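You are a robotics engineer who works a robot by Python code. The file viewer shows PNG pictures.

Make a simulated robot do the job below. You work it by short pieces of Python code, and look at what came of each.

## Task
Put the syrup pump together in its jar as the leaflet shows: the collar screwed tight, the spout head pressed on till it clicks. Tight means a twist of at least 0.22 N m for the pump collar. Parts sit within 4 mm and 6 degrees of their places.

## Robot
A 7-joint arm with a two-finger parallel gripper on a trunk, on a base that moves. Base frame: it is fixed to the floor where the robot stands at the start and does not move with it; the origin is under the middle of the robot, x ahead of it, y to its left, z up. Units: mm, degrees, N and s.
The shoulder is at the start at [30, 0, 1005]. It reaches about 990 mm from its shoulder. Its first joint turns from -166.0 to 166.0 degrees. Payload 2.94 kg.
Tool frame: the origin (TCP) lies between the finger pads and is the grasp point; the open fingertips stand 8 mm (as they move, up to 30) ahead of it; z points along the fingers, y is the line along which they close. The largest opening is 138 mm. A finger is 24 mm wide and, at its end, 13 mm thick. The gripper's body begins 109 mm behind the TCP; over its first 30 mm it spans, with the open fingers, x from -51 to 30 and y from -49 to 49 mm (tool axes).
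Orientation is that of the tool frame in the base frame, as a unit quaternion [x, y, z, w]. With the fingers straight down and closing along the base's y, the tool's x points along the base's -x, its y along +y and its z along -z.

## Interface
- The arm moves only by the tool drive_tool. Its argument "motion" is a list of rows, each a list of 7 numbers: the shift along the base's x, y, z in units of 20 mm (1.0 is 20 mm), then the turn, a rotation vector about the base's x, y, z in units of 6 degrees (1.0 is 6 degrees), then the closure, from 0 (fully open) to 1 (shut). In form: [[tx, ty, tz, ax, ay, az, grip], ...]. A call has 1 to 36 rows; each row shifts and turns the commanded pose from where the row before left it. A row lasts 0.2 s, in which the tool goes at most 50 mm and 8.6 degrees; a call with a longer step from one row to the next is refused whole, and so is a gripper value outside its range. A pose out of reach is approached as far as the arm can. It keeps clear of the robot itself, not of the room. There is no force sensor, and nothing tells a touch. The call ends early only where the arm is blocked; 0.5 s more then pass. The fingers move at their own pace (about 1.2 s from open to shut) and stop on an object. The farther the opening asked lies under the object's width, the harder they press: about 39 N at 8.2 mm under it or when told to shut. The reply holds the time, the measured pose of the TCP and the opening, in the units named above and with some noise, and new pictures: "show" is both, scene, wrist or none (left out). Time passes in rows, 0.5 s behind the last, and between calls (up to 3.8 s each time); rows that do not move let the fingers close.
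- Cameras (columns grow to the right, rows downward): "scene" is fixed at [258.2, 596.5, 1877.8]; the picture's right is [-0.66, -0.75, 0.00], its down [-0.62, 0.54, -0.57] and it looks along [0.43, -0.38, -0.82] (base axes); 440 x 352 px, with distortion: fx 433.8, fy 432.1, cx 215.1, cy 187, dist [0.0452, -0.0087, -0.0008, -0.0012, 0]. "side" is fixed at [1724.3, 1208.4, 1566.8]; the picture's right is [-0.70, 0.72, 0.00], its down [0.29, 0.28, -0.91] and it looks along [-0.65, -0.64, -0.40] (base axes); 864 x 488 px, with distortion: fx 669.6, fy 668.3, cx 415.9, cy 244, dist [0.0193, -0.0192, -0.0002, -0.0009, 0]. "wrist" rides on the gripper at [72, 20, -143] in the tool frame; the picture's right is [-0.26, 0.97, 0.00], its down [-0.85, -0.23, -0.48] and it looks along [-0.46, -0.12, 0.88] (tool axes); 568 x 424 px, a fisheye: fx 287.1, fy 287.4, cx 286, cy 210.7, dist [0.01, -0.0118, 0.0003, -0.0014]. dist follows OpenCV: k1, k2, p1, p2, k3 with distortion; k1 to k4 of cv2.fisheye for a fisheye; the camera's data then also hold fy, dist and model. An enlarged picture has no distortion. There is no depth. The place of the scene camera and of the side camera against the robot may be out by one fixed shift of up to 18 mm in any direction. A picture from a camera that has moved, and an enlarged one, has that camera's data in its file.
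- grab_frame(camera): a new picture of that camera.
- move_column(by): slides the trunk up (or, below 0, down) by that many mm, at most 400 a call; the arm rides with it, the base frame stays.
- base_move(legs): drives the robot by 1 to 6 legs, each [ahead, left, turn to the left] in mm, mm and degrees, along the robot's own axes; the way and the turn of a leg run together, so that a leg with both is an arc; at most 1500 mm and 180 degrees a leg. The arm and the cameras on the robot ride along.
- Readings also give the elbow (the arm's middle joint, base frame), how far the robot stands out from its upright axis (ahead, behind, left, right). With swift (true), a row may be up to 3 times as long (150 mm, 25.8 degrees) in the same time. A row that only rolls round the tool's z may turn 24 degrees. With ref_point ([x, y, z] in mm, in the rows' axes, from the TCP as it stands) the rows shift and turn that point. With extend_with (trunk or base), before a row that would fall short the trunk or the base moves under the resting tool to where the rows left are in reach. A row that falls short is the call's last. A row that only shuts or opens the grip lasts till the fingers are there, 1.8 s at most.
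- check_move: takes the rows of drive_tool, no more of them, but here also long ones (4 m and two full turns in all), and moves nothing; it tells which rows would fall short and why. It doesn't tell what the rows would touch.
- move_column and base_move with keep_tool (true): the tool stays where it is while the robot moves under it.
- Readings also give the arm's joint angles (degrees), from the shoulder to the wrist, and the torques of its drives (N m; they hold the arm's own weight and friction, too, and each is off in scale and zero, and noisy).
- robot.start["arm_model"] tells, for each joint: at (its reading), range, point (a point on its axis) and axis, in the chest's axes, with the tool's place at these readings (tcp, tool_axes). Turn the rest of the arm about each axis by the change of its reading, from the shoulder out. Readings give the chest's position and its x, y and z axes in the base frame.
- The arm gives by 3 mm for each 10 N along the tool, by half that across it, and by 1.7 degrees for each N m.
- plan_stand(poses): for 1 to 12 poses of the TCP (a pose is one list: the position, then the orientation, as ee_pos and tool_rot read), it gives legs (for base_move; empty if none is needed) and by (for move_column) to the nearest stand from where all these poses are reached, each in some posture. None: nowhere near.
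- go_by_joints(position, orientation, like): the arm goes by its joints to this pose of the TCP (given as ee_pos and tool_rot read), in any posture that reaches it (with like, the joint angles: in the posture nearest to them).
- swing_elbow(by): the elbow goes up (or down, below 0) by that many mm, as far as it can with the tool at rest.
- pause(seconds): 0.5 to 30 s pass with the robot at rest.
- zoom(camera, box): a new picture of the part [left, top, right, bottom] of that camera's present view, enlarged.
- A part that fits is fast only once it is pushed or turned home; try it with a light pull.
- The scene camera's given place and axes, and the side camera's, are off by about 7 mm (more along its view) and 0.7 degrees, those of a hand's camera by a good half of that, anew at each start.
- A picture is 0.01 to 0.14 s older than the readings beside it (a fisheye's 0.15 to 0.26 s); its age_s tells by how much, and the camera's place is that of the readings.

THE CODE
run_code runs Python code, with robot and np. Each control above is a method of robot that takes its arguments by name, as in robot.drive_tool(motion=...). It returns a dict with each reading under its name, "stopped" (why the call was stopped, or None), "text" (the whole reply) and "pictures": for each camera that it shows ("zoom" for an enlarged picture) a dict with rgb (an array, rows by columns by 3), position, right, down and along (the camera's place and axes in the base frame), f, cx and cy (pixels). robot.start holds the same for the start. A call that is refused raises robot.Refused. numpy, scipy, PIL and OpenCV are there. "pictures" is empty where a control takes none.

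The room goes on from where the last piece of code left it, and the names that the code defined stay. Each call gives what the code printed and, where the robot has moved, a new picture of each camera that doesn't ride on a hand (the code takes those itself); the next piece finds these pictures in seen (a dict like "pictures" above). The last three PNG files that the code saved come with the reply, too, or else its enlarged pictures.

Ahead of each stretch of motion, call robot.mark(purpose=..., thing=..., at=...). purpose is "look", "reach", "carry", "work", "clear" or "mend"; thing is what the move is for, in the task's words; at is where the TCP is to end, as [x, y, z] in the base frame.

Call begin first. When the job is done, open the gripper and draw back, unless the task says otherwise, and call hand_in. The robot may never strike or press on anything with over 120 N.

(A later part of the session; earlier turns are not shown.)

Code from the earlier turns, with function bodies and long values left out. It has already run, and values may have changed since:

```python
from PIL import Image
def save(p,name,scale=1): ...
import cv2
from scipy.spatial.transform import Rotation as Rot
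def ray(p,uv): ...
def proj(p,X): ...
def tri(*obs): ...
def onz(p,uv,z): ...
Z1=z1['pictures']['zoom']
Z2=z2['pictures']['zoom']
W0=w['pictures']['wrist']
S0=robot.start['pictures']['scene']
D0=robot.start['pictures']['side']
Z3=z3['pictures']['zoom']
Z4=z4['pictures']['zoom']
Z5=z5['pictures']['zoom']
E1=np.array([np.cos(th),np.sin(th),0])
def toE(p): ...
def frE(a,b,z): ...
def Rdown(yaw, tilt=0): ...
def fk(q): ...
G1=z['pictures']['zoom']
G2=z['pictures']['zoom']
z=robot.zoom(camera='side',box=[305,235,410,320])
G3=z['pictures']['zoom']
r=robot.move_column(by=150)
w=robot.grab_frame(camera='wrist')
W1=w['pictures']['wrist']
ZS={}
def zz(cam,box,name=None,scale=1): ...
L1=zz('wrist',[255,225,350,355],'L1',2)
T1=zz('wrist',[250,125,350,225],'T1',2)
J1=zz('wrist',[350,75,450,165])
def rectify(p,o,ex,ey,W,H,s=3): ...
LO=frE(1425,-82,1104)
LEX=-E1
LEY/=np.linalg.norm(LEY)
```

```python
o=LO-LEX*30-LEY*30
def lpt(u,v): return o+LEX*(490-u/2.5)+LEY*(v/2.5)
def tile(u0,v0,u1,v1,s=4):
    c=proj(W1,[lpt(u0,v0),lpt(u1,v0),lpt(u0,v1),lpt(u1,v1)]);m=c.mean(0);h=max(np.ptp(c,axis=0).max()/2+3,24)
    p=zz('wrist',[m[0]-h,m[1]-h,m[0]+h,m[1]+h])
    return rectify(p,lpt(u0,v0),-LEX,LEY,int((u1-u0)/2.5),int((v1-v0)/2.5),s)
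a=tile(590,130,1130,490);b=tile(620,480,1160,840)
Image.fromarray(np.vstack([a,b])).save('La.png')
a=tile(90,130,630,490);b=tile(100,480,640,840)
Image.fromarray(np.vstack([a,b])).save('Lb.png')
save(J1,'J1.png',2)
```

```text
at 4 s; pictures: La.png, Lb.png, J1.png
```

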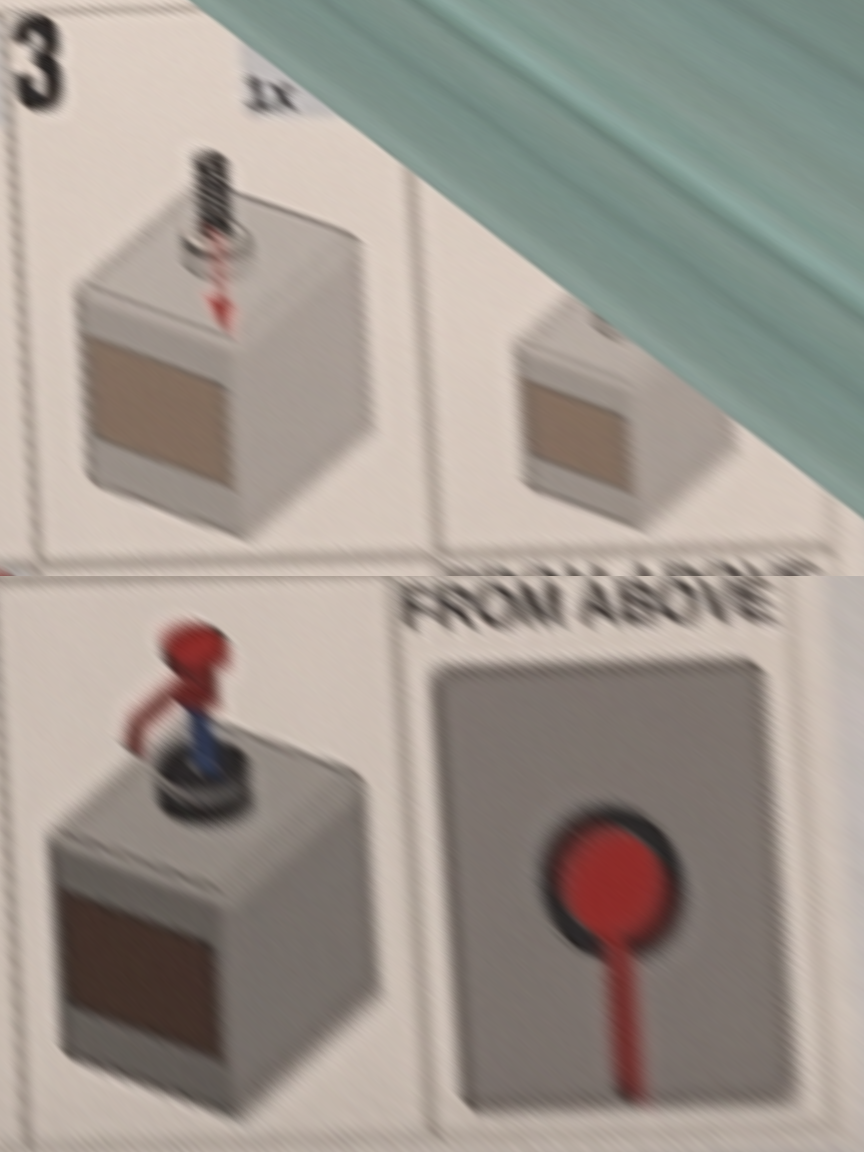

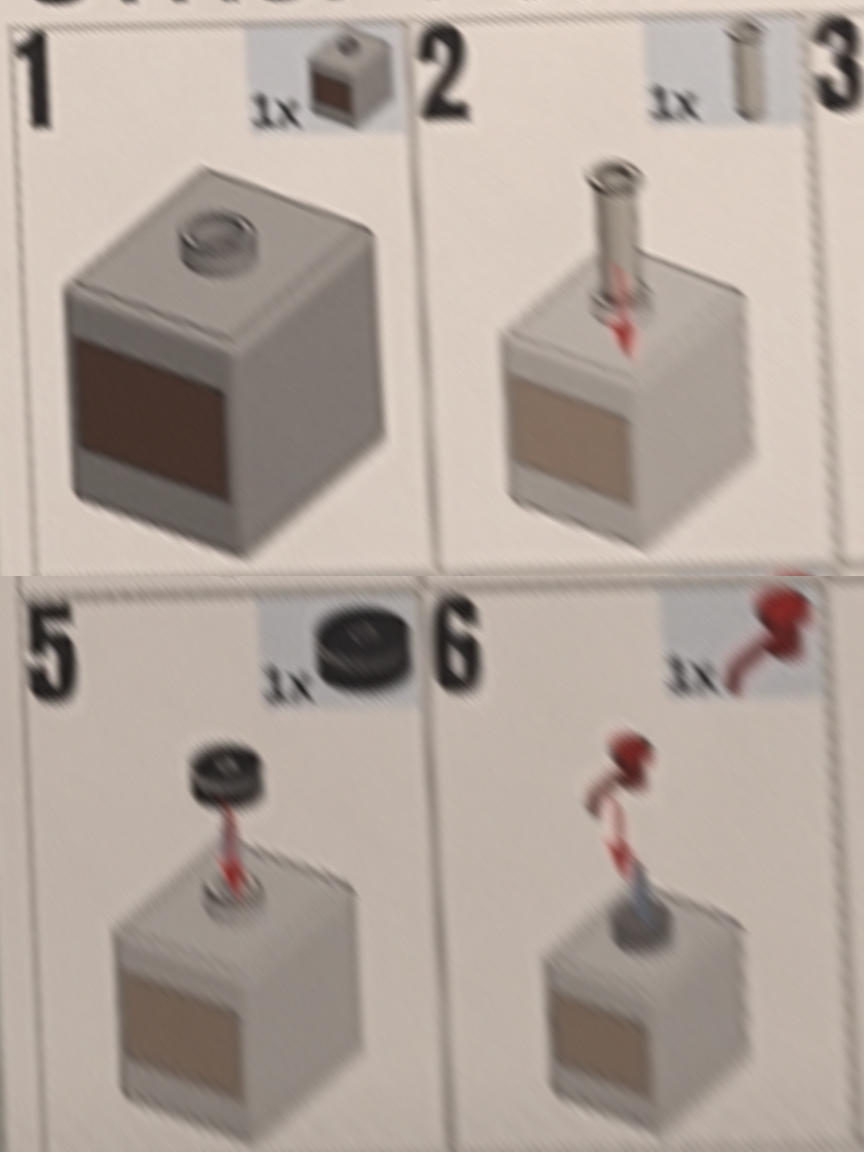

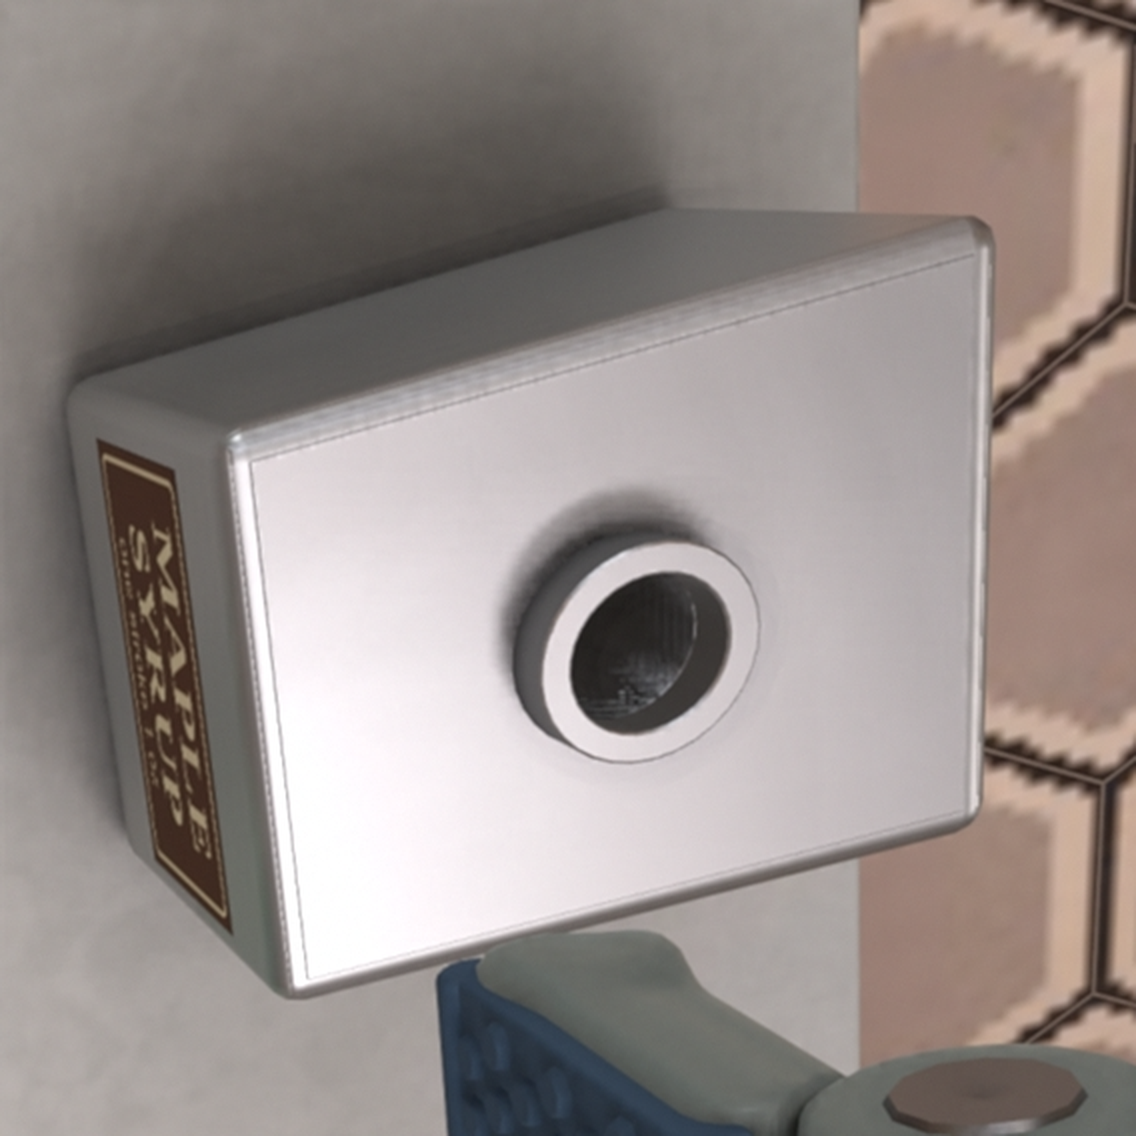

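```python
ps=[];
for i in range(6):
    g=robot.grab_frame(camera='wrist');p=g['pictures']['wrist'];print(p['position'],p['along'],p['right'],list(g.keys()) if i==0 else '')
for i in range(3):
    p=zz('wrist',[250,125,350,225]);print(p['position'],p['along'],p['right'],p['f'],p['cx'],p['cy'])
c=robot.check_move(motion=[[0,0,-1,0,0,0,0]]);print(c)
```

```text
[ 568.5  126.8 1533.1] [ 0.475   0.012  -0.8799] [-0.0255  0.9997 -0.    ] ['stopped', 'text', 'taken', 'pictures']
[ 568.5  126.8 1533.1] [ 0.475   0.012  -0.8799] [-0.0255  0.9997 -0.    ] 
[ 568.5  126.8 1533.1] [ 0.475   0.012  -0.8799] [-0.0255  0.9997 -0.    ] 
[ 568.5  126.8 1533.1] [ 0.475   0.012  -0.8799] [-0.0255  0.9997 -0.    ] 
[ 568.5  126.8 1533.1] [ 0.475   0.012  -0.8799] [-0.0255  0.9997 -0.    ] 
[ 568.5  126.8 1533.1] [ 0.475   0.012  -0.8799] [-0.0255  0.9997 -0.    ] 
[ 568.5  126.8 1533.1] [ 0.475   0.012  -0.8799] [-0.0255  0.9997 -0.    ] 1562.7 202.9 488.6
[ 568.5  126.8 1533.1] [ 0.475   0.012  -0.8799] [-0.0255  0.9997 -0.    ] 1562.7 202.9 488.6
[ 568.5  126.8 1533.1] [ 0.475   0.012  -0.8799] [-0.0255  0.9997 -0.    ] 1562.7 202.9 488.6
{'stopped': None, 'text': 'every row is in reach', 'every row is in reach': '', 'pictures': {}}
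at 4 s; pictures: scene, side, 031_zoom.png, 032_zoom.png, 033_zoom.png
```

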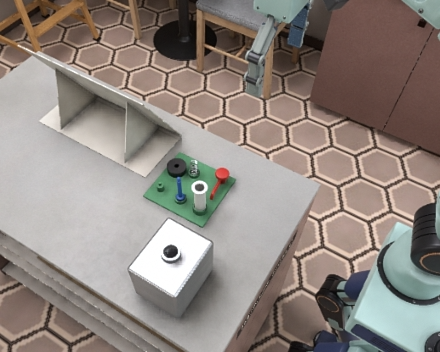

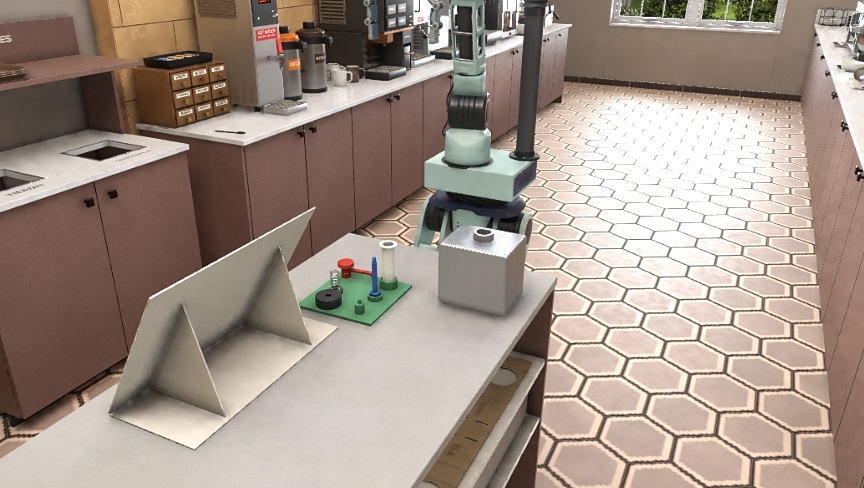

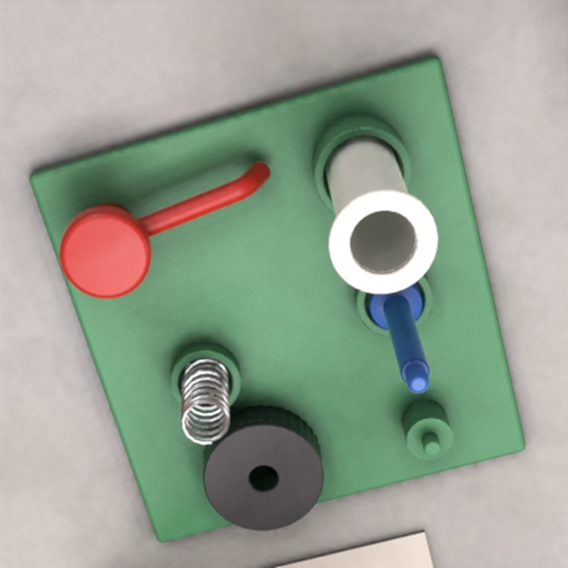

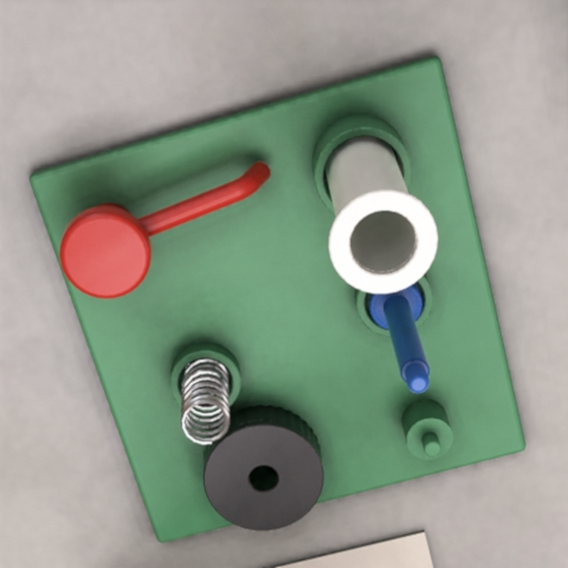

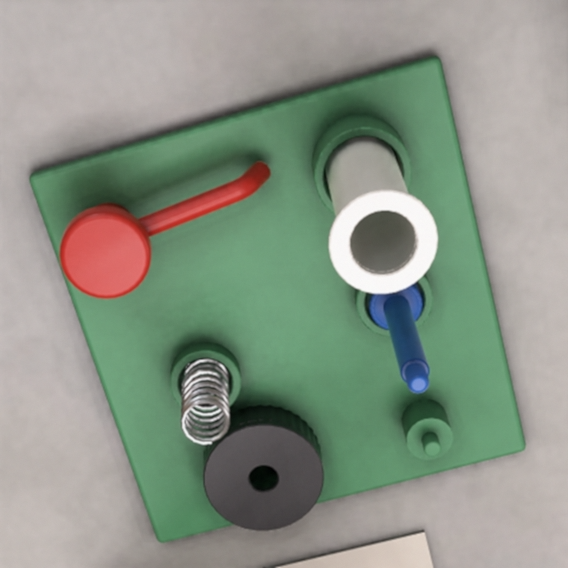

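```python
from scipy.ndimage import map_coordinates,gaussian_filter
from scipy.optimize import least_squares
from PIL import ImageDraw
CAM={'scene':np.zeros(6),'side':np.zeros(6),'wrist':np.zeros(6)}  # shift (mm), turn (deg) in the camera's own axes
POSE={}  # per wrist pose noise
def camRT(p,cam=None,pose=None):
    R=np.stack([p['right'],p['down'],p['along']],1).astype(float)
    U,_,V=np.linalg.svd(R);R=U@V
    c=(cam or CAM)[p['cam']];t=np.array(p['position'],float)+R@c[:3]
    R=R@Rot.from_rotvec(np.radians(c[3:])).as_matrix()
    q=(POSE if pose is None else pose).get(p.get('key'))
    if q is not None:
        t=t+q[:3];R=Rot.from_rotvec(np.radians(q[3:])).as_matrix()@R
    return R,t
def cor(p):
    R,t=camRT(p);q=dict(p);q.update(position=t,right=R[:,0],down=R[:,1],along=R[:,2]);return q
def pj(p,X,cam=None,pose=None):
    R,t=camRT(p,cam,pose);c=(np.atleast_2d(X)-t)@R
    return np.stack([c[:,0]/c[:,2]*p['f']+p['cx'],c[:,1]/c[:,2]*p['f']+p['cy']],1)
FULL={'scene':S0,'side':D0}
def look(cam,X,half_mm=None,name=None,scale=1):
    "enlarged picture round the point X"
    if cam=='wrist':
        full=robot.grab_frame(camera='wrist')['pictures']['wrist']
    else: full=FULL[cam]
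    full=dict(full,cam=cam);fc=cor(full)
    m=proj(fc,X)[0];d=np.linalg.norm(np.array(X)-full['position'])
    H,W=full['rgb'].shape[:2]
    h=max((half_mm or 0)/d*full['f'],(W if cam=='wrist' else H)/12)
    b=[max(m[0]-h,0),max(m[1]-h,0),min(m[0]+h,W),min(m[1]+h,H)]
    p=dict(zz(cam,b));p['cam']=cam
    if cam=='wrist': p['key']=tuple(p['position'])
    if name: ZS[name]=p;save(p,name+'.png',scale)
    return p
def circ(c,r,ph): return np.stack([c[0]+r*np.cos(ph),c[1]+r*np.sin(ph),np.full(len(ph),c[2])],1)
def gray(p,ch=None):
    a=p['rgb'].astype(float)
    return gaussian_filter(a@np.array(ch if ch is not None else [.3,.5,.2]),0.7)
def edges_at(p,uv,n,sr,sign,ch=None,thr=2):
    g=gray(p,ch);s=np.arange(-sr,sr+.01,.25)
    P=uv[:,None]+n[:,None]*s[None,:,None]
    v=map_coordinates(g,[P[...,1],P[...,0]],order=1,mode='nearest')
    d=np.gradient(v,.25,axis=1);d=np.abs(d) if sign==0 else d*sign
    d=gaussian_filter(d,(0,2))
    k=d.argmax(1);ok=(k>1)&(k<len(s)-2)&(d.max(1)>thr)
    k=np.clip(k,1,len(s)-2);i=np.arange(len(k));a,b,c=d[i,k-1],d[i,k],d[i,k+1]
    off=s[k]+.25*np.clip(.5*(a-c)/np.minimum(a-2*b+c,-1e-9),-1,1)
    H,W=g.shape;ok&=(uv[:,0]>2)&(uv[:,0]<W-3)&(uv[:,1]>2)&(uv[:,1]<H-3)
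    return uv+n*off[:,None],ok
def rim(p,c,r,sign,sr=5,arc=None,ch=None,N=72,shift=(0,0)):
    "sign +1: brighter outside. arc: (from,to) degrees from the side that faces the camera"
    t=camRT(p)[1];a0=np.arctan2(t[1]-c[1],t[0]-c[0])
    ph=a0+np.radians(np.linspace(*(arc or (0,355)),N))
    uv=pj(p,circ(c,r,ph));tg=pj(p,circ(c,r,ph+.01))-uv
    n=np.stack([tg[:,1],-tg[:,0]],1);n/=np.linalg.norm(n,axis=1)[:,None]
    n*=np.sign(((uv-pj(p,c))*n).sum(1))[:,None]
    e,ok=edges_at(p,uv+np.array(shift),n,sr,sign,ch)
    return dict(p=p,ph=ph[ok],e=e[ok],n=n[ok])
def show(p,name,circs=(),pts=(),lines=(),scale=2,crop=None):
    im=Image.fromarray(p['rgb']);im=im.resize((im.width*scale,im.height*scale),Image.BICUBIC);d=ImageDraw.Draw(im)
    f=lambda uv:[tuple((q+.5)*scale-.5) for q in uv]
    for c,r in circs: d.line(f(pj(p,circ(c,r,np.linspace(0,2*np.pi,90)))),fill=(255,0,255))
    for L in lines: d.line(f(pj(p,np.array(L,float))),fill=(0,255,255))
    for P in pts:
        for x,y in f(P): d.ellipse([x-1,y-1,x+1,y+1],fill=(255,255,0))
    if crop: im=im.crop([c*scale for c in crop])
    if name: im.save(name+'.png')
    return im
def sheet(ims,name):
    W=sum(i.width for i in ims);H=max(i.height for i in ims);s=Image.new('RGB',(W,H));x=0
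    for i in ims: s.paste(i,(x,0));x+=i.width
    s.save(name+'.png')
A0=dict(z['pictures']['zoom']) if False else None
T1=dict(T1,cam='wrist',key=tuple(T1['position']));J1=dict(J1,cam='wrist',key=tuple(J1['position']))
Sa=look('scene',[830,165,900]);Sj=look('scene',[655,379,1000]);Da=look('side',[830,165,900]);Dj=look('side',[655,379,1000])
save(Sa,'Sa.png',2);save(Da,'Da.png',1);save(Sj,'Sj.png',2)
print(Sa['f'],Da['f'],Dj['f'])
```

```text
2568.5 4014.7 3961.8
at 4 s; pictures: Sa.png, Da.png, Sj.png
```

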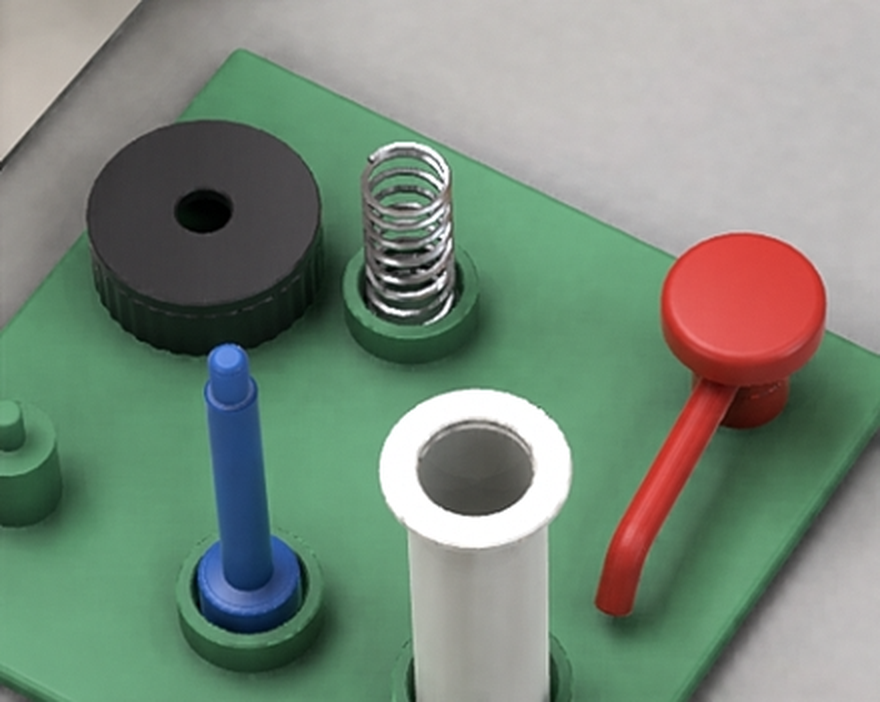

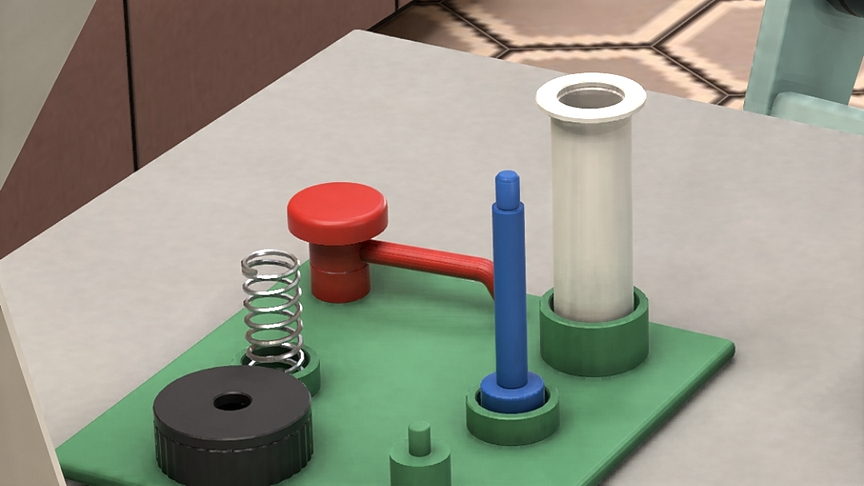

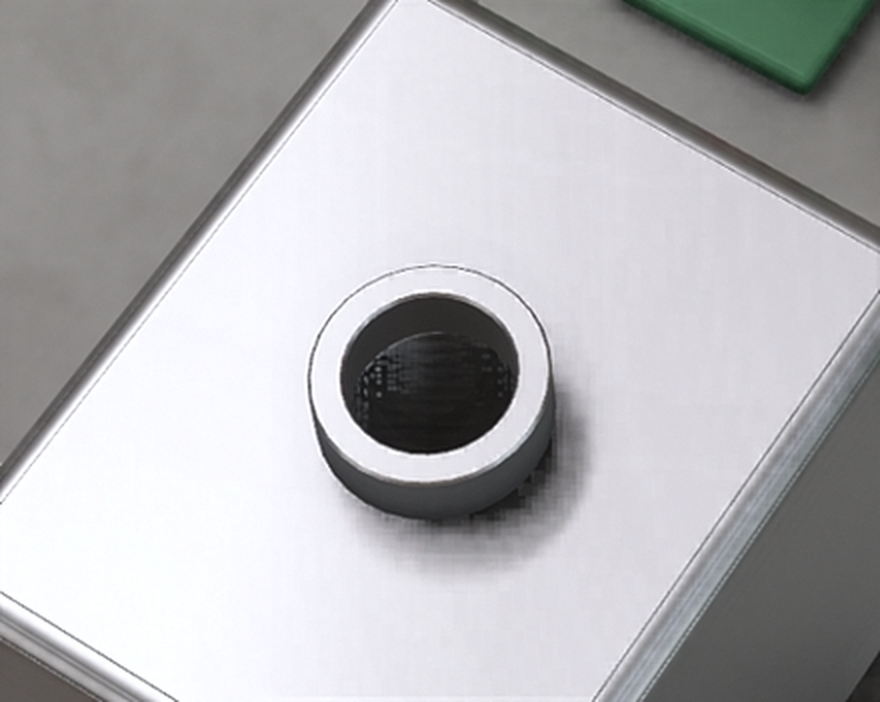

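```python
tmp=zz('wrist',[340,210,450,350])
T0=dict(W0);T0.pop('dist');T0.pop('model');T0.pop('fy')
T0.update(f=tmp['f'],cx=tmp['cx'],cy=tmp['cy'],rgb=np.array(Image.open('z6.png').resize((568,568),Image.LANCZOS)),cam='wrist',key=tuple(W0['position']))
for p in (Z1,Z3,Z5): p['cam']='scene'
for p in (Z2,Z4,G1,G3): p['cam']='side'
G2['cam']='scene';L1=dict(L1,cam='wrist',key=T1['key'])
h2=lambda u,v:((u+.5)/2-.5,(v+.5)/2-.5)
FEAT={}  # name -> [x,y,z,r]
PT=[]    # (name,pic,uv,sigma)
RIM=[]   # (name,obs)
def addpt(n,*obs,sig=1.):
    for p,uv in obs: PT.append((n,p,np.array(uv,float),sig))
    if n not in FEAT: FEAT[n]=np.r_[tri(*[(cor(p),uv) for p,uv in obs])[0],0]
addpt('tube_in',(Sa,h2(475,467)),(Da,(591,96)),(T1,h2(767,484)),(T0,h2(714,407)))
addpt('col_in',(Sa,h2(204,211)),(Da,(232,401)),(T1,h2(527,956)),(T0,h2(511,576)))
addpt('pist_top',(Sa,h2(228,357)),(Da,(507,174)),(T1,h2(836,767)),(T0,h2(776,533)))
addpt('head_top',(Sa,h2(744,297)),(Da,(337,200)),(T1,h2(211,512)),(T0,h2(277,409)),sig=2)
addpt('peg',(Z1,(103,166)),(Da,(419,425)),(T1,h2(864,895)),sig=1.5)
addpt('neck_in',(Sj,h2(430,374)),(Z4,(437,96)),(J1,h2(651,652)))
addpt('leaf_top',(Z5,(303.5,167)),(L1,h2(711,498)),sig=2)
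addpt('leaf_b',(Z5,(310,333)),(T1,h2(848,1064)),sig=1.5)
addpt('leaf_b',(T0,h2(713,563)),sig=1.5)
addpt('leaf_b2',(Z5,(71,207)),(L1,h2(937,747)),sig=1.5)
def bundle(verbose=True):
    names=list(FEAT);keys=sorted({o[1].get('key') for o in PT}|{o[1]['p'].get('key') for o in RIM},key=str);keys=[k for k in keys if k]
    x0=np.concatenate([CAM[c] for c in ('scene','side','wrist')]+[POSE.get(k,np.zeros(6)) for k in keys]+[FEAT[n] for n in names])
    def un(x):
        cam=dict(scene=x[:6],side=x[6:12],wrist=x[12:18]);i=18
        pose={k:x[i+6*j:i+6*j+6] for j,k in enumerate(keys)};i+=6*len(keys)
        return cam,pose,{n:x[i+4*j:i+4*j+4] for j,n in enumerate(names)}
    def res(x):
        cam,pose,F=un(x);R=[]
        for c in('scene','side'): R+=[cam[c][:3]/10,cam[c][3:]/.5]
        R+=[cam['wrist'][:3]/2.5,cam['wrist'][3:]/.3]
        for k in keys: R+=[pose[k][:3]/.5,pose[k][3:]/.06]
        for n in names: R.append([(F[n][3]-FEAT[n][3])/50])
        for n,p,uv,s in PT: R.append((pj(p,F[n][:3],cam,pose)[0]-uv)/s)
        for n,o in RIM:
            d=((pj(o['p'],circ(F[n][:3],F[n][3],o['ph']),cam,pose)-o['e'])*o['n']).sum(1)
            d=np.sign(d)*np.sqrt(2*(np.sqrt(1+(d/.5)**2)-1))*.5
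            R.append(d/.4*np.sqrt(6/len(d)))
        for fn in EXTRA: R.append(fn(cam,pose,F))
        return np.concatenate(R)
    s=least_squares(res,x0,x_scale='jac');cam,pose,F=un(s.x)
    CAM.update(cam);POSE.update(pose);FEAT.update(F)
    if verbose:
        print('cost',round(s.cost,1),{c:v.round(2).tolist() for c,v in CAM.items()})
        for n in names: print(n,FEAT[n].round(2),toE(FEAT[n][:3]))
        print([POSE[k].round(2).tolist() for k in keys])
    return s
EXTRA=[]
s=bundle()
FEAT['tube_in'][3]=12.7;FEAT['col_in'][3]=7.2;FEAT['neck_in'][3]=16.8
for it in range(2):
    RIM=[]
    for p in (Sa,Da,T1,T0): RIM+=[('tube_in',rim(p,FEAT['tube_in'][:3],FEAT['tube_in'][3],1,4)),('col_in',rim(p,FEAT['col_in'][:3],FEAT['col_in'][3],1,4))]
    for p in (Sj,Dj,J1): RIM+=[('neck_in',rim(p,FEAT['neck_in'][:3],FEAT['neck_in'][3],1,4))]
    s=bundle(it==1)
def crop_at(p,X,h): 
    m=pj(p,X)[0];return [int(m[0]-h),int(m[1]-h),int(m[0]+h),int(m[1]+h)]
for n in ('tube_in','neck_in'):
    sheet([show(o['p'],None,[(FEAT[n][:3],FEAT[n][3])],[o['e']],scale=3,crop=crop_at(o['p'],FEAT[n][:3],70)) for m,o in RIM if m==n],n)
```

```text
cost 4.0 {'scene': [-6.8, -5.71, 3.93, -0.12, 0.33, -0.0], 'side': [-0.58, -6.6, -3.63, -0.02, 0.39, 0.01], 'wrist': [0.72, 0.16, 0.62, -0.06, 0.06, 0.03]}
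tube_in [769.13 203.03 959.96  -0.  ] [795.  -26.6 960. ]
col_in [918.78 166.62 873.62  -0.  ] [ 927.9 -104.4  873.6]
pist_top [830.79 222.72 954.49   0.  ] [859.7 -25.4 954.5]
head_top [802.65  91.97 890.51  -0.  ] [ 795.2 -142.6  890.5]
peg [895.35 243.69 883.74  -0.  ] [927.6 -23.9 883.7]
neck_in [ 652.69  383.25 1008.1    -0.  ] [ 735.3  179.5 1008.1]
leaf_top [ 969.93  211.11 1110.72   -0.  ] [ 989.7  -76.5 1110.7]
leaf_b [961.28 250.35 847.84   0.  ] [992.7 -36.4 847.8]
leaf_b2 [1360.6   374.45  850.14    0.  ] [1410.8  -32.3  850.1]
[[0.08, -0.16, -0.03, -0.02, -0.01, -0.02], [-0.11, 0.16, 0.01, 0.02, 0.01, 0.02]]
cost 33.7 {'scene': [-10.0, -7.57, 1.61, -0.2, 0.49, -0.18], 'side': [-2.65, 0.62, -2.84, 0.26, 0.47, 0.09], 'wrist': [0.94, 0.21, 0.36, -0.06, 0.05, 0.02]}
tube_in [769.05 203.01 960.64  12.82] [795.  -26.6 960.6]
col_in [918.64 166.78 873.97   6.95] [ 927.8 -104.2  874. ]
pist_top [830.71 222.86 954.73   0.  ] [859.7 -25.3 954.7]
head_top [802.23  92.05 891.45  -0.  ] [ 794.8 -142.4  891.5]
peg [895.24 243.76 883.93  -0.  ] [927.5 -23.8 883.9]
neck_in [ 652.9   383.4  1008.09   16.52] [ 735.5  179.6 1008.1]
leaf_top [ 970.67  211.58 1110.09    0.  ] [ 990.5  -76.3 1110.1]
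leaf_b [961.07 250.54 848.     0.  ] [992.5 -36.2 848. ]
leaf_b2 [1360.61  375.06  849.58    0.  ] [1411.   -31.7  849.6]
[[0.13, -0.2, 0.01, -0.02, -0.0, -0.03], [-0.17, 0.2, -0.02, 0.02, 0.01, 0.03]]
at 4 s; pictures: tube_in.png, neck_in.png
```

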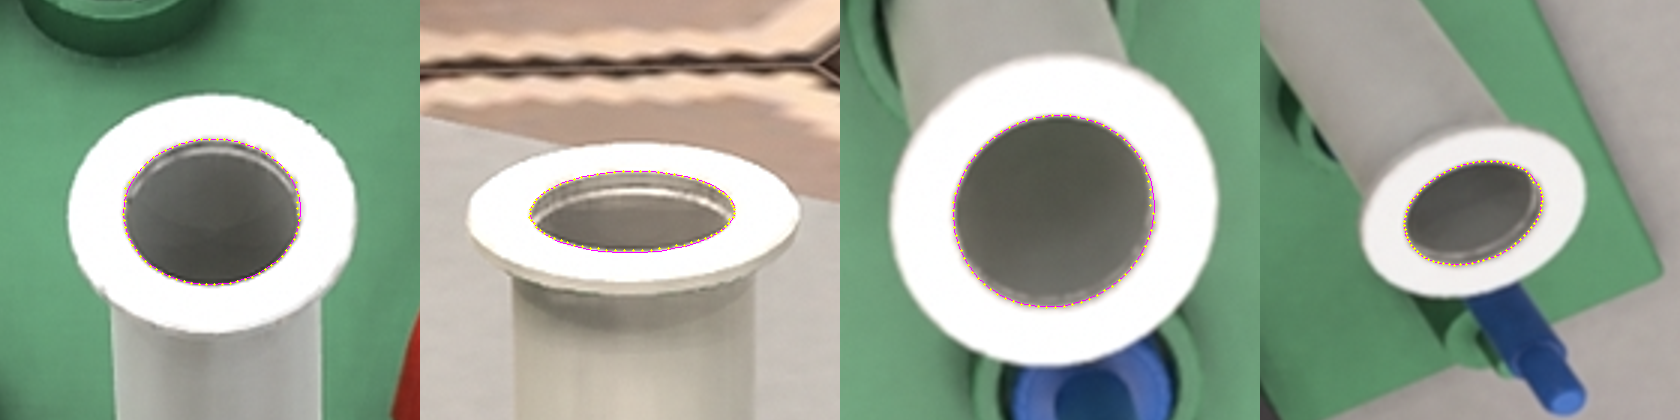

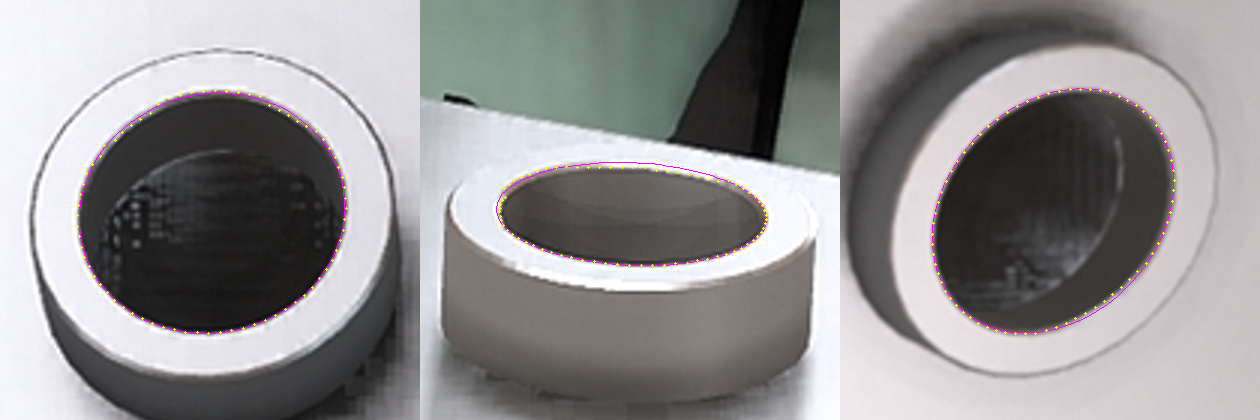

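```python
def edges_col(p,uv,n,sr):
    a=gaussian_filter(p['rgb'].astype(float),(.7,.7,0));s=np.arange(-sr,sr+.01,.25)
    P=uv[:,None]+n[:,None]*s[None,:,None]
    v=np.stack([map_coordinates(a[...,k],[P[...,1],P[...,0]],order=1,mode='nearest') for k in range(3)],-1)
    d=np.linalg.norm(gaussian_filter(np.gradient(v,.25,axis=1),(0,2,0)),axis=2)
    k=d.argmax(1);ok=(k>1)&(k<len(s)-2)&(d.max(1)>3)
    k=np.clip(k,1,len(s)-2);i=np.arange(len(k));a,b,c=d[i,k-1],d[i,k],d[i,k+1]
    off=s[k]+.25*np.clip(.5*(a-c)/np.minimum(a-2*b+c,-1e-9),-1,1)
    H,W=p['rgb'].shape[:2];ok&=(uv[:,0]>2)&(uv[:,0]<W-3)&(uv[:,1]>2)&(uv[:,1]<H-3)
    return uv+n*off[:,None],ok
def silpts(p,x,zs,zref,side):
    C=np.stack([x[0]+x[3]*(zs-zref),x[1]+x[4]*(zs-zref),zs],1);ax=np.array([x[3],x[4],1]);ax/=np.linalg.norm(ax)
    v=camRT(p)[1]-C;v-=np.outer(v@ax,ax);d=np.linalg.norm(v,axis=1)[:,None];v/=d
    k=x[2]/d
    return C+x[2]*(v*k+side*np.cross(ax,v)*np.sqrt(1-k*k))
def cyl(views,c,r,zref,sr=5,tilt=True,name=None,rfix=False,t0=(0,0)):
    "views: (pic,z0,z1[,sides]); gives x,y at zref, radius, lean"
    x=np.array([c[0],c[1],r,t0[0],t0[1]],float)
    for it in range(3):
        ob=[]
        for vw in views:
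            p,z0,z1=vw[:3];zs=np.linspace(z0,z1,30)
            for side in (vw[3] if len(vw)>3 else (1,-1)):
                uv=pj(p,silpts(p,x,zs,zref,side));t=uv[-1]-uv[0];n=np.array([t[1],-t[0]])/np.linalg.norm(t)
                e,ok=edges_col(p,uv,np.tile(n,(30,1)),sr if it==0 else 3);ob.append((p,zs[ok],side,e[ok],n))
        def res(y):
            return np.concatenate([(pj(p,silpts(p,y,zs,zref,sd))-e)@n for p,zs,sd,e,n in ob if len(zs)]+[(y[3:]-t0)*(1 if tilt else 1e4),[(y[2]-r)*(100 if rfix else .01)],(y[:2]-np.array(c[:2]))*.02])
        s=least_squares(res,x,loss='soft_l1',f_scale=.3);x=s.x
    if name:
        ims=[]
        for vw in views:
            p,z0,z1=vw[:3];zs=np.array([z0,z1],float);m=pj(p,np.array([[x[0],x[1],z0],[x[0],x[1],z1]]));h=np.ptp(m,axis=0).max()/2+60;m=m.mean(0)
            ims.append(show(p,None,lines=[silpts(p,x,zs,zref,1),silpts(p,x,zs,zref,-1)],pts=[o[3] for o in ob if o[0] is p],crop=[int(m[0]-h),int(m[1]-h),int(m[0]+h),int(m[1]+h)]))
        sheet(ims,name)
    print('cyl xy',x[:2].round(2),'E',toE([x[0],x[1],zref]),'r',x[2].round(2),'lean',np.degrees(x[3:]).round(2),'rms',np.sqrt(np.median(s.fun**2)).round(2))
    return x
xt=cyl([(Sa,885,935),(Da,885,945),(T0,885,935)],FEAT['tube_in'],15,960,name='c1')
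xp=cyl([(Sa,885,935),(Da,875,935),(T1,890,935)],FEAT['pist_top'],6,954)
xp2=cyl([(Sa,948,952),(Da,945,951),(T0,946,952)],FEAT['pist_top'],4.4,954,tilt=False,sr=3)
xd=cyl([(Da,861,863.5)],FEAT['pist_top'],12,954,tilt=False,sr=3)
xn=cyl([(Sj,995,1005),(Dj,995,1005)],FEAT['neck_in'],23,1008,tilt=False)
xh=cyl([(Sa,883,888),(Da,883,888)],FEAT['head_top'],20,890,tilt=False)
xh2=cyl([(Da,854,870),(T0,854,862)],FEAT['head_top'],11.5,890,tilt=False)
xc=cyl([(Sa,856,868),(Da,856,870)],FEAT['col_in'],29,874,tilt=False)
Db=look('side',[850,170,895],70)
F=FEAT
cs=[(F['tube_in'][:3],21.2),(F['tube_in'][:3]-[0,0,2.5],21.2),([*xt[:2],851],20.7),([*xt[:2],873],20.7),
    ([*xp[:2],851],17),([*xp[:2],862],17),([*xp[:2],866],12),([*xp[:2],942],6),([*xp[:2],954],4.4),
    ([*xc[:2],874],29),([*xc[:2],851],29),([*xh[:2],891],20),([*xh[:2],881],20),([*xh[:2],851],11.6),([*xh[:2],865],11.6)]
show(Db,'Db',[(np.array(c),r) for c,r in cs],scale=2)
show(Dj,'Dj',[(F['neck_in'][:3],23.3),(F['neck_in'][:3]-[0,0,16],23.3)],scale=2)
```

```text
cyl xy [769. 203.] E [794.9 -26.5 960. ] r 15.43 lean [-0.27 -0.05] rms 0.29
cyl xy [830.91 222.97] E [859.9 -25.2 954. ] r 5.78 lean [-0.21 -0.11] rms 0.12
cyl xy [830.95 223.06] E [860.  -25.1 954. ] r 4.42 lean [ 0. -0.] rms 0.13
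cyl xy [830.82 222.76] E [859.8 -25.4 954. ] r 12.04 lean [ 0. -0.] rms 0.03
cyl xy [653.49 383.61] E [ 736.2  179.6 1008. ] r 22.55 lean [-0. -0.] rms 0.37
cyl xy [803.    92.03] E [ 795.6 -142.6  890. ] r 19.8 lean [0. 0.] rms 0.07
cyl xy [803.18  92.13] E [ 795.8 -142.6  890. ] r 11.65 lean [ 0. -0.] rms 0.09
cyl xy [918.79 166.61] E [ 927.9 -104.4  874. ] r 28.79 lean [-0. -0.] rms 0.19
at 4 s; pictures: c1.png, Db.png, Dj.png
```

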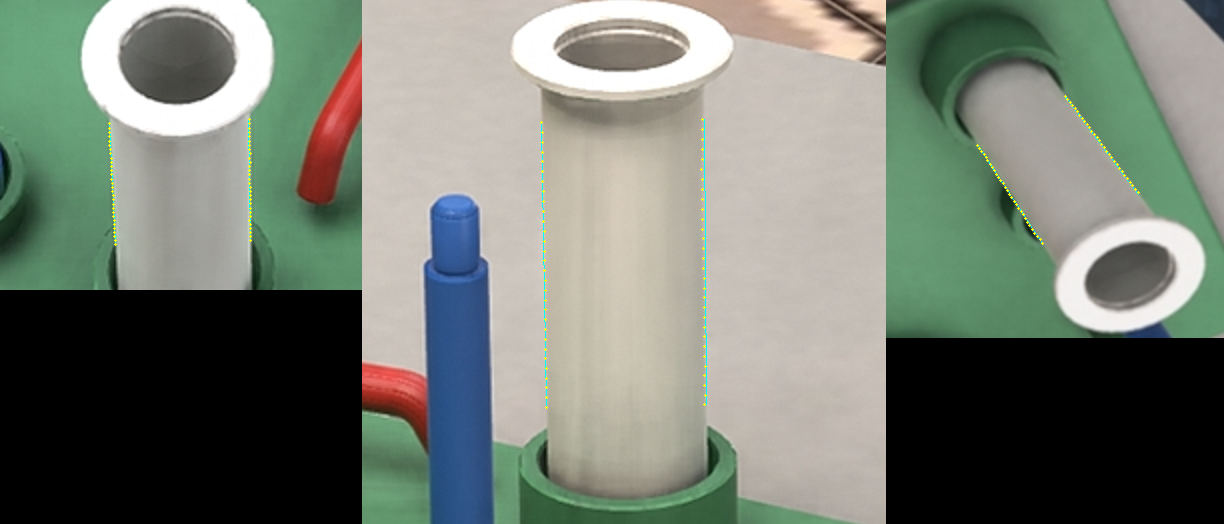

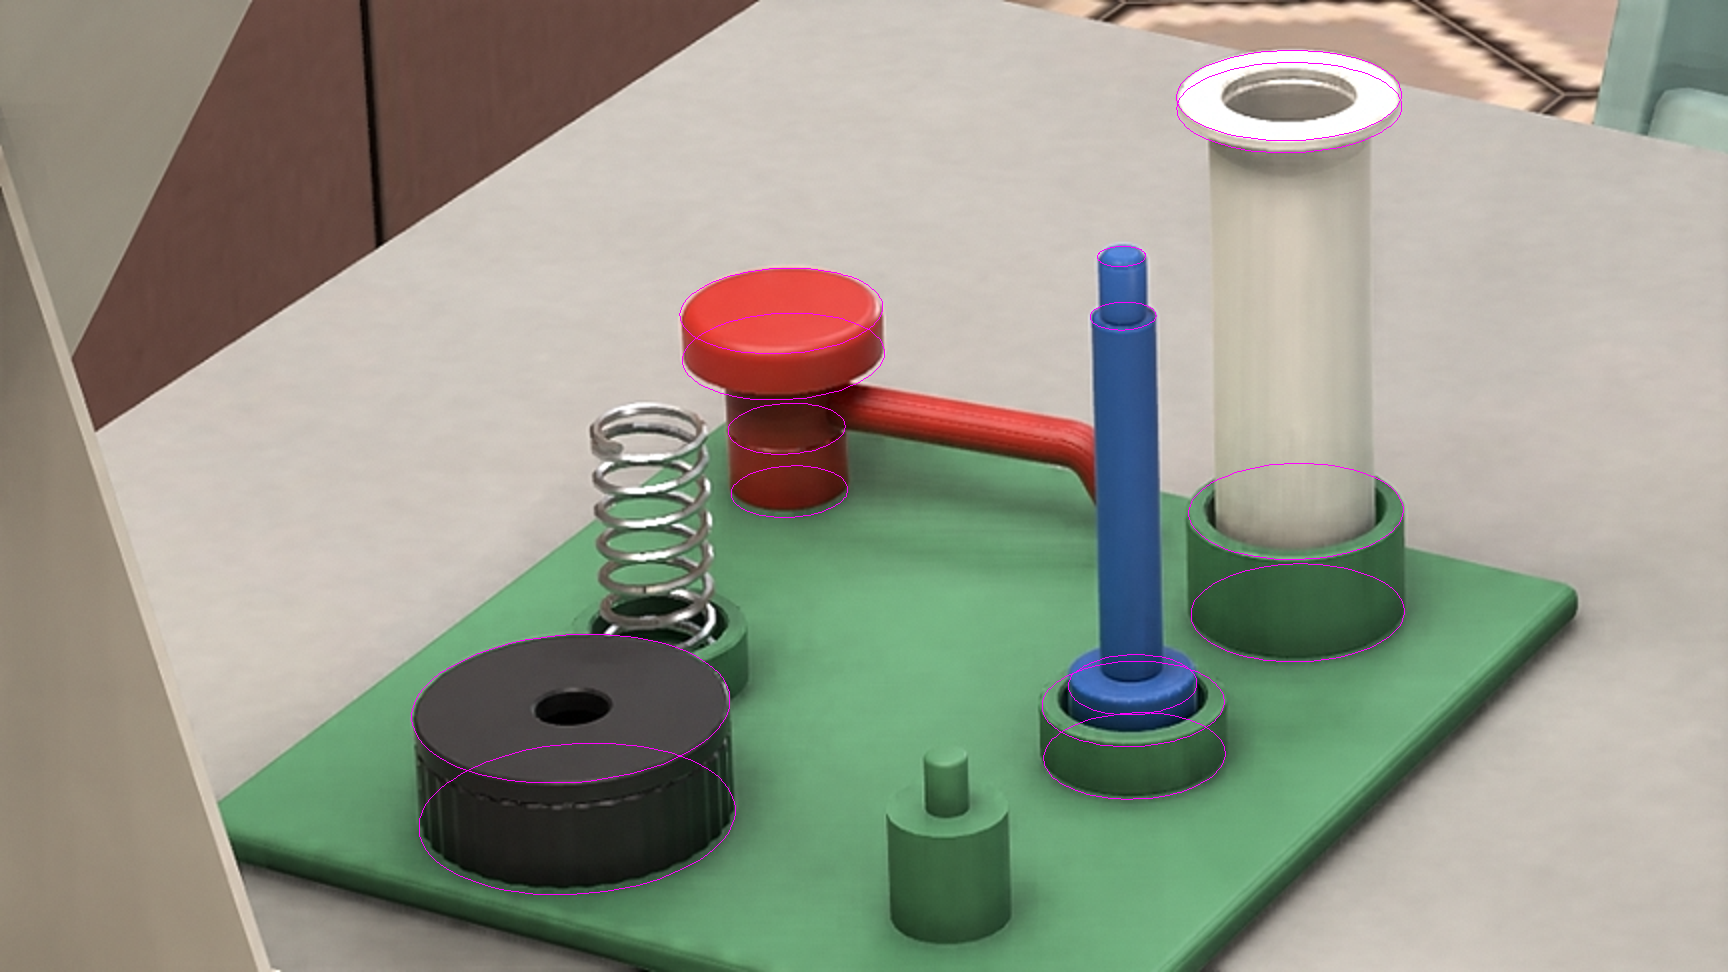

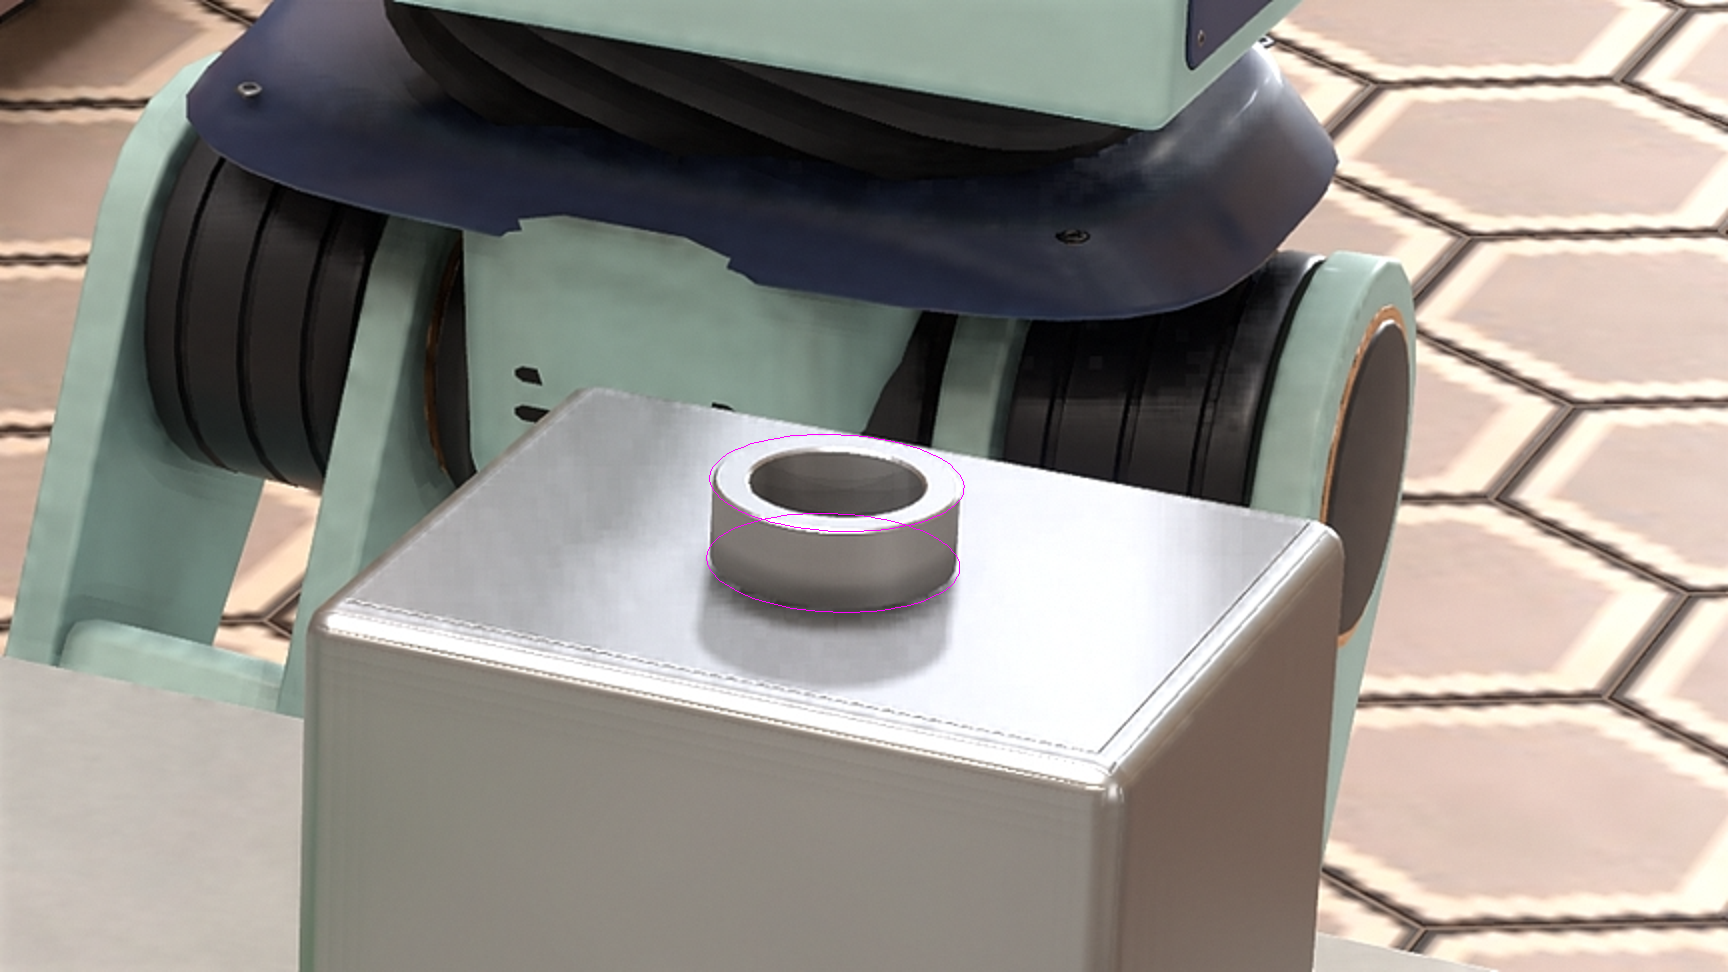

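```python
CMD=dict(p=np.array([644.6,129.4,1391.3]),R=Rdown(16.6),w=138.)
LOG=[]
def G(w): return float(np.clip(1-w/138,0,1))
def dense(P,blend):
    P=[np.array(p,float) for p in P];out=[P[0]]
    for i in range(1,len(P)-1):
        a,b,c=P[i-1],P[i],P[i+1];la,lc=np.linalg.norm(a-b),np.linalg.norm(c-b)
        bl=blend[i-1] if hasattr(blend,'__len__') else blend
        ra=min(bl,la*(.5 if i>1 else 1));rc=min(bl,lc*(.5 if i<len(P)-2 else 1))
        s=b+(a-b)/la*ra;e=b+(c-b)/lc*rc
        out+=[(1-t)**2*s+2*t*(1-t)*b+t*t*e for t in np.linspace(0,1,20)]
    out.append(P[-1]);out=np.array(out)
    s=np.r_[0,np.cumsum(np.linalg.norm(np.diff(out,axis=0),axis=1))]
    return out,s
def plan(pts,R=None,w=None,v=42,acc=12,blend=40,rspan=(0,1),wspan=(0,.8),nmin=1,start=None,rotvec=None):
    "poses along a rounded path; v in mm per row"
    st=start or CMD
    D,s=dense([st['p']]+list(pts),blend);L=s[-1]
    rv=rotvec if rotvec is not None else ((R*st['R'].inv()).as_rotvec() if R is not None else np.zeros(3))
    w=st['w'] if w is None else w
    n=nmin
    while True:
        k=np.arange(n);sp=np.minimum(np.minimum(acc*(k+.7),acc*(n-k-.3)),v)
        if sp.sum()>=L:
            f=np.cumsum(sp)/sp.sum()
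            fr=np.clip((f-rspan[0])/(rspan[1]-rspan[0]),0,1)
            if np.degrees(np.linalg.norm(rv))*np.diff(np.r_[0,fr]).max()<8.3: break
        n+=1
    fw=np.clip((f-wspan[0])/(wspan[1]-wspan[0]),0,1)
    return [dict(p=np.array([np.interp(a*L,s,D[:,j]) for j in range(3)]),R=Rot.from_rotvec(rv*b)*st['R'],w=st['w']+(w-st['w'])*c) for a,b,c in zip(f,fr,fw)]
def grip(w,start=None,n=1):
    st=start or CMD;return [dict(st,w=w) for i in range(n)]
def rows(seq):
    out=[];a=CMD
    for b in seq:
        out.append([*((b['p']-a['p'])/20).tolist(),*(np.degrees((b['R']*a['R'].inv()).as_rotvec())/6).tolist(),G(b['w'])]);a=b
    return out
def yawof(R):
    x=-R.as_matrix()[:,0];return np.degrees(np.arctan2(x[1],x[0]))
def run(seq,check=True,quiet=False):
    global r
    assert len(seq)<=36,len(seq)
    m=rows(seq)
    if check:
        c=robot.check_move(motion=m)
        if 'every row is in reach' not in c['text']: print('NOT MOVED',c['text']);return None
    r=robot.drive_tool(motion=m);CMD.update(seq[-1]);LOG.append((dict(CMD),r))
    Rm=Rot.from_quat(r['tool_rot'])
    if not quiet or r['stopped']:
        print('t',r['clock'],'stopped',r['stopped'],'ee',r['ee_pos'],'err',(np.array(r['ee_pos'])-CMD['p']).round(1),'rot err',np.degrees((Rm*CMD['R'].inv()).as_rotvec()).round(2),'width',r['width'])
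        print('   q',r['joint angles'],'tq',r['joint torques'],'chest',r['chest position'])
    if r['stopped']: print(r['text'])
    return r
tube=FEAT['tube_in'][:3].copy()
robot.mark(purpose="reach",thing="pump cylinder",at=[769,203,981])
seq=plan([[*tube[:2],1120],[*tube[:2],1005]],w=68,blend=90);print(len(seq))
run(seq)
Wt=look('wrist',tube,45,'Wt',2);Dg=look('side',tube+[0,0,50],110,'Dg',2);Sg=look('scene',tube+[0,0,50],110,'Sg',2)
```

```text
14
t 7.8 stopped None ee [770.1, 203.0, 1007.3] err [ 1.  -0.   2.3] rot err [ 0.32  0.16 -0.05] width 67.6
   q [-11.4, 32.0, -10.8, 92.1, 7.2, 56.6, -1.8] tq [-0.12, -17.43, -0.39, -6.43, -0.06, -0.02, 0.03] chest [245.8, 10.5, 1155.4]
at 8 s; pictures: scene, side, Wt.png, Dg.png, Sg.png
```

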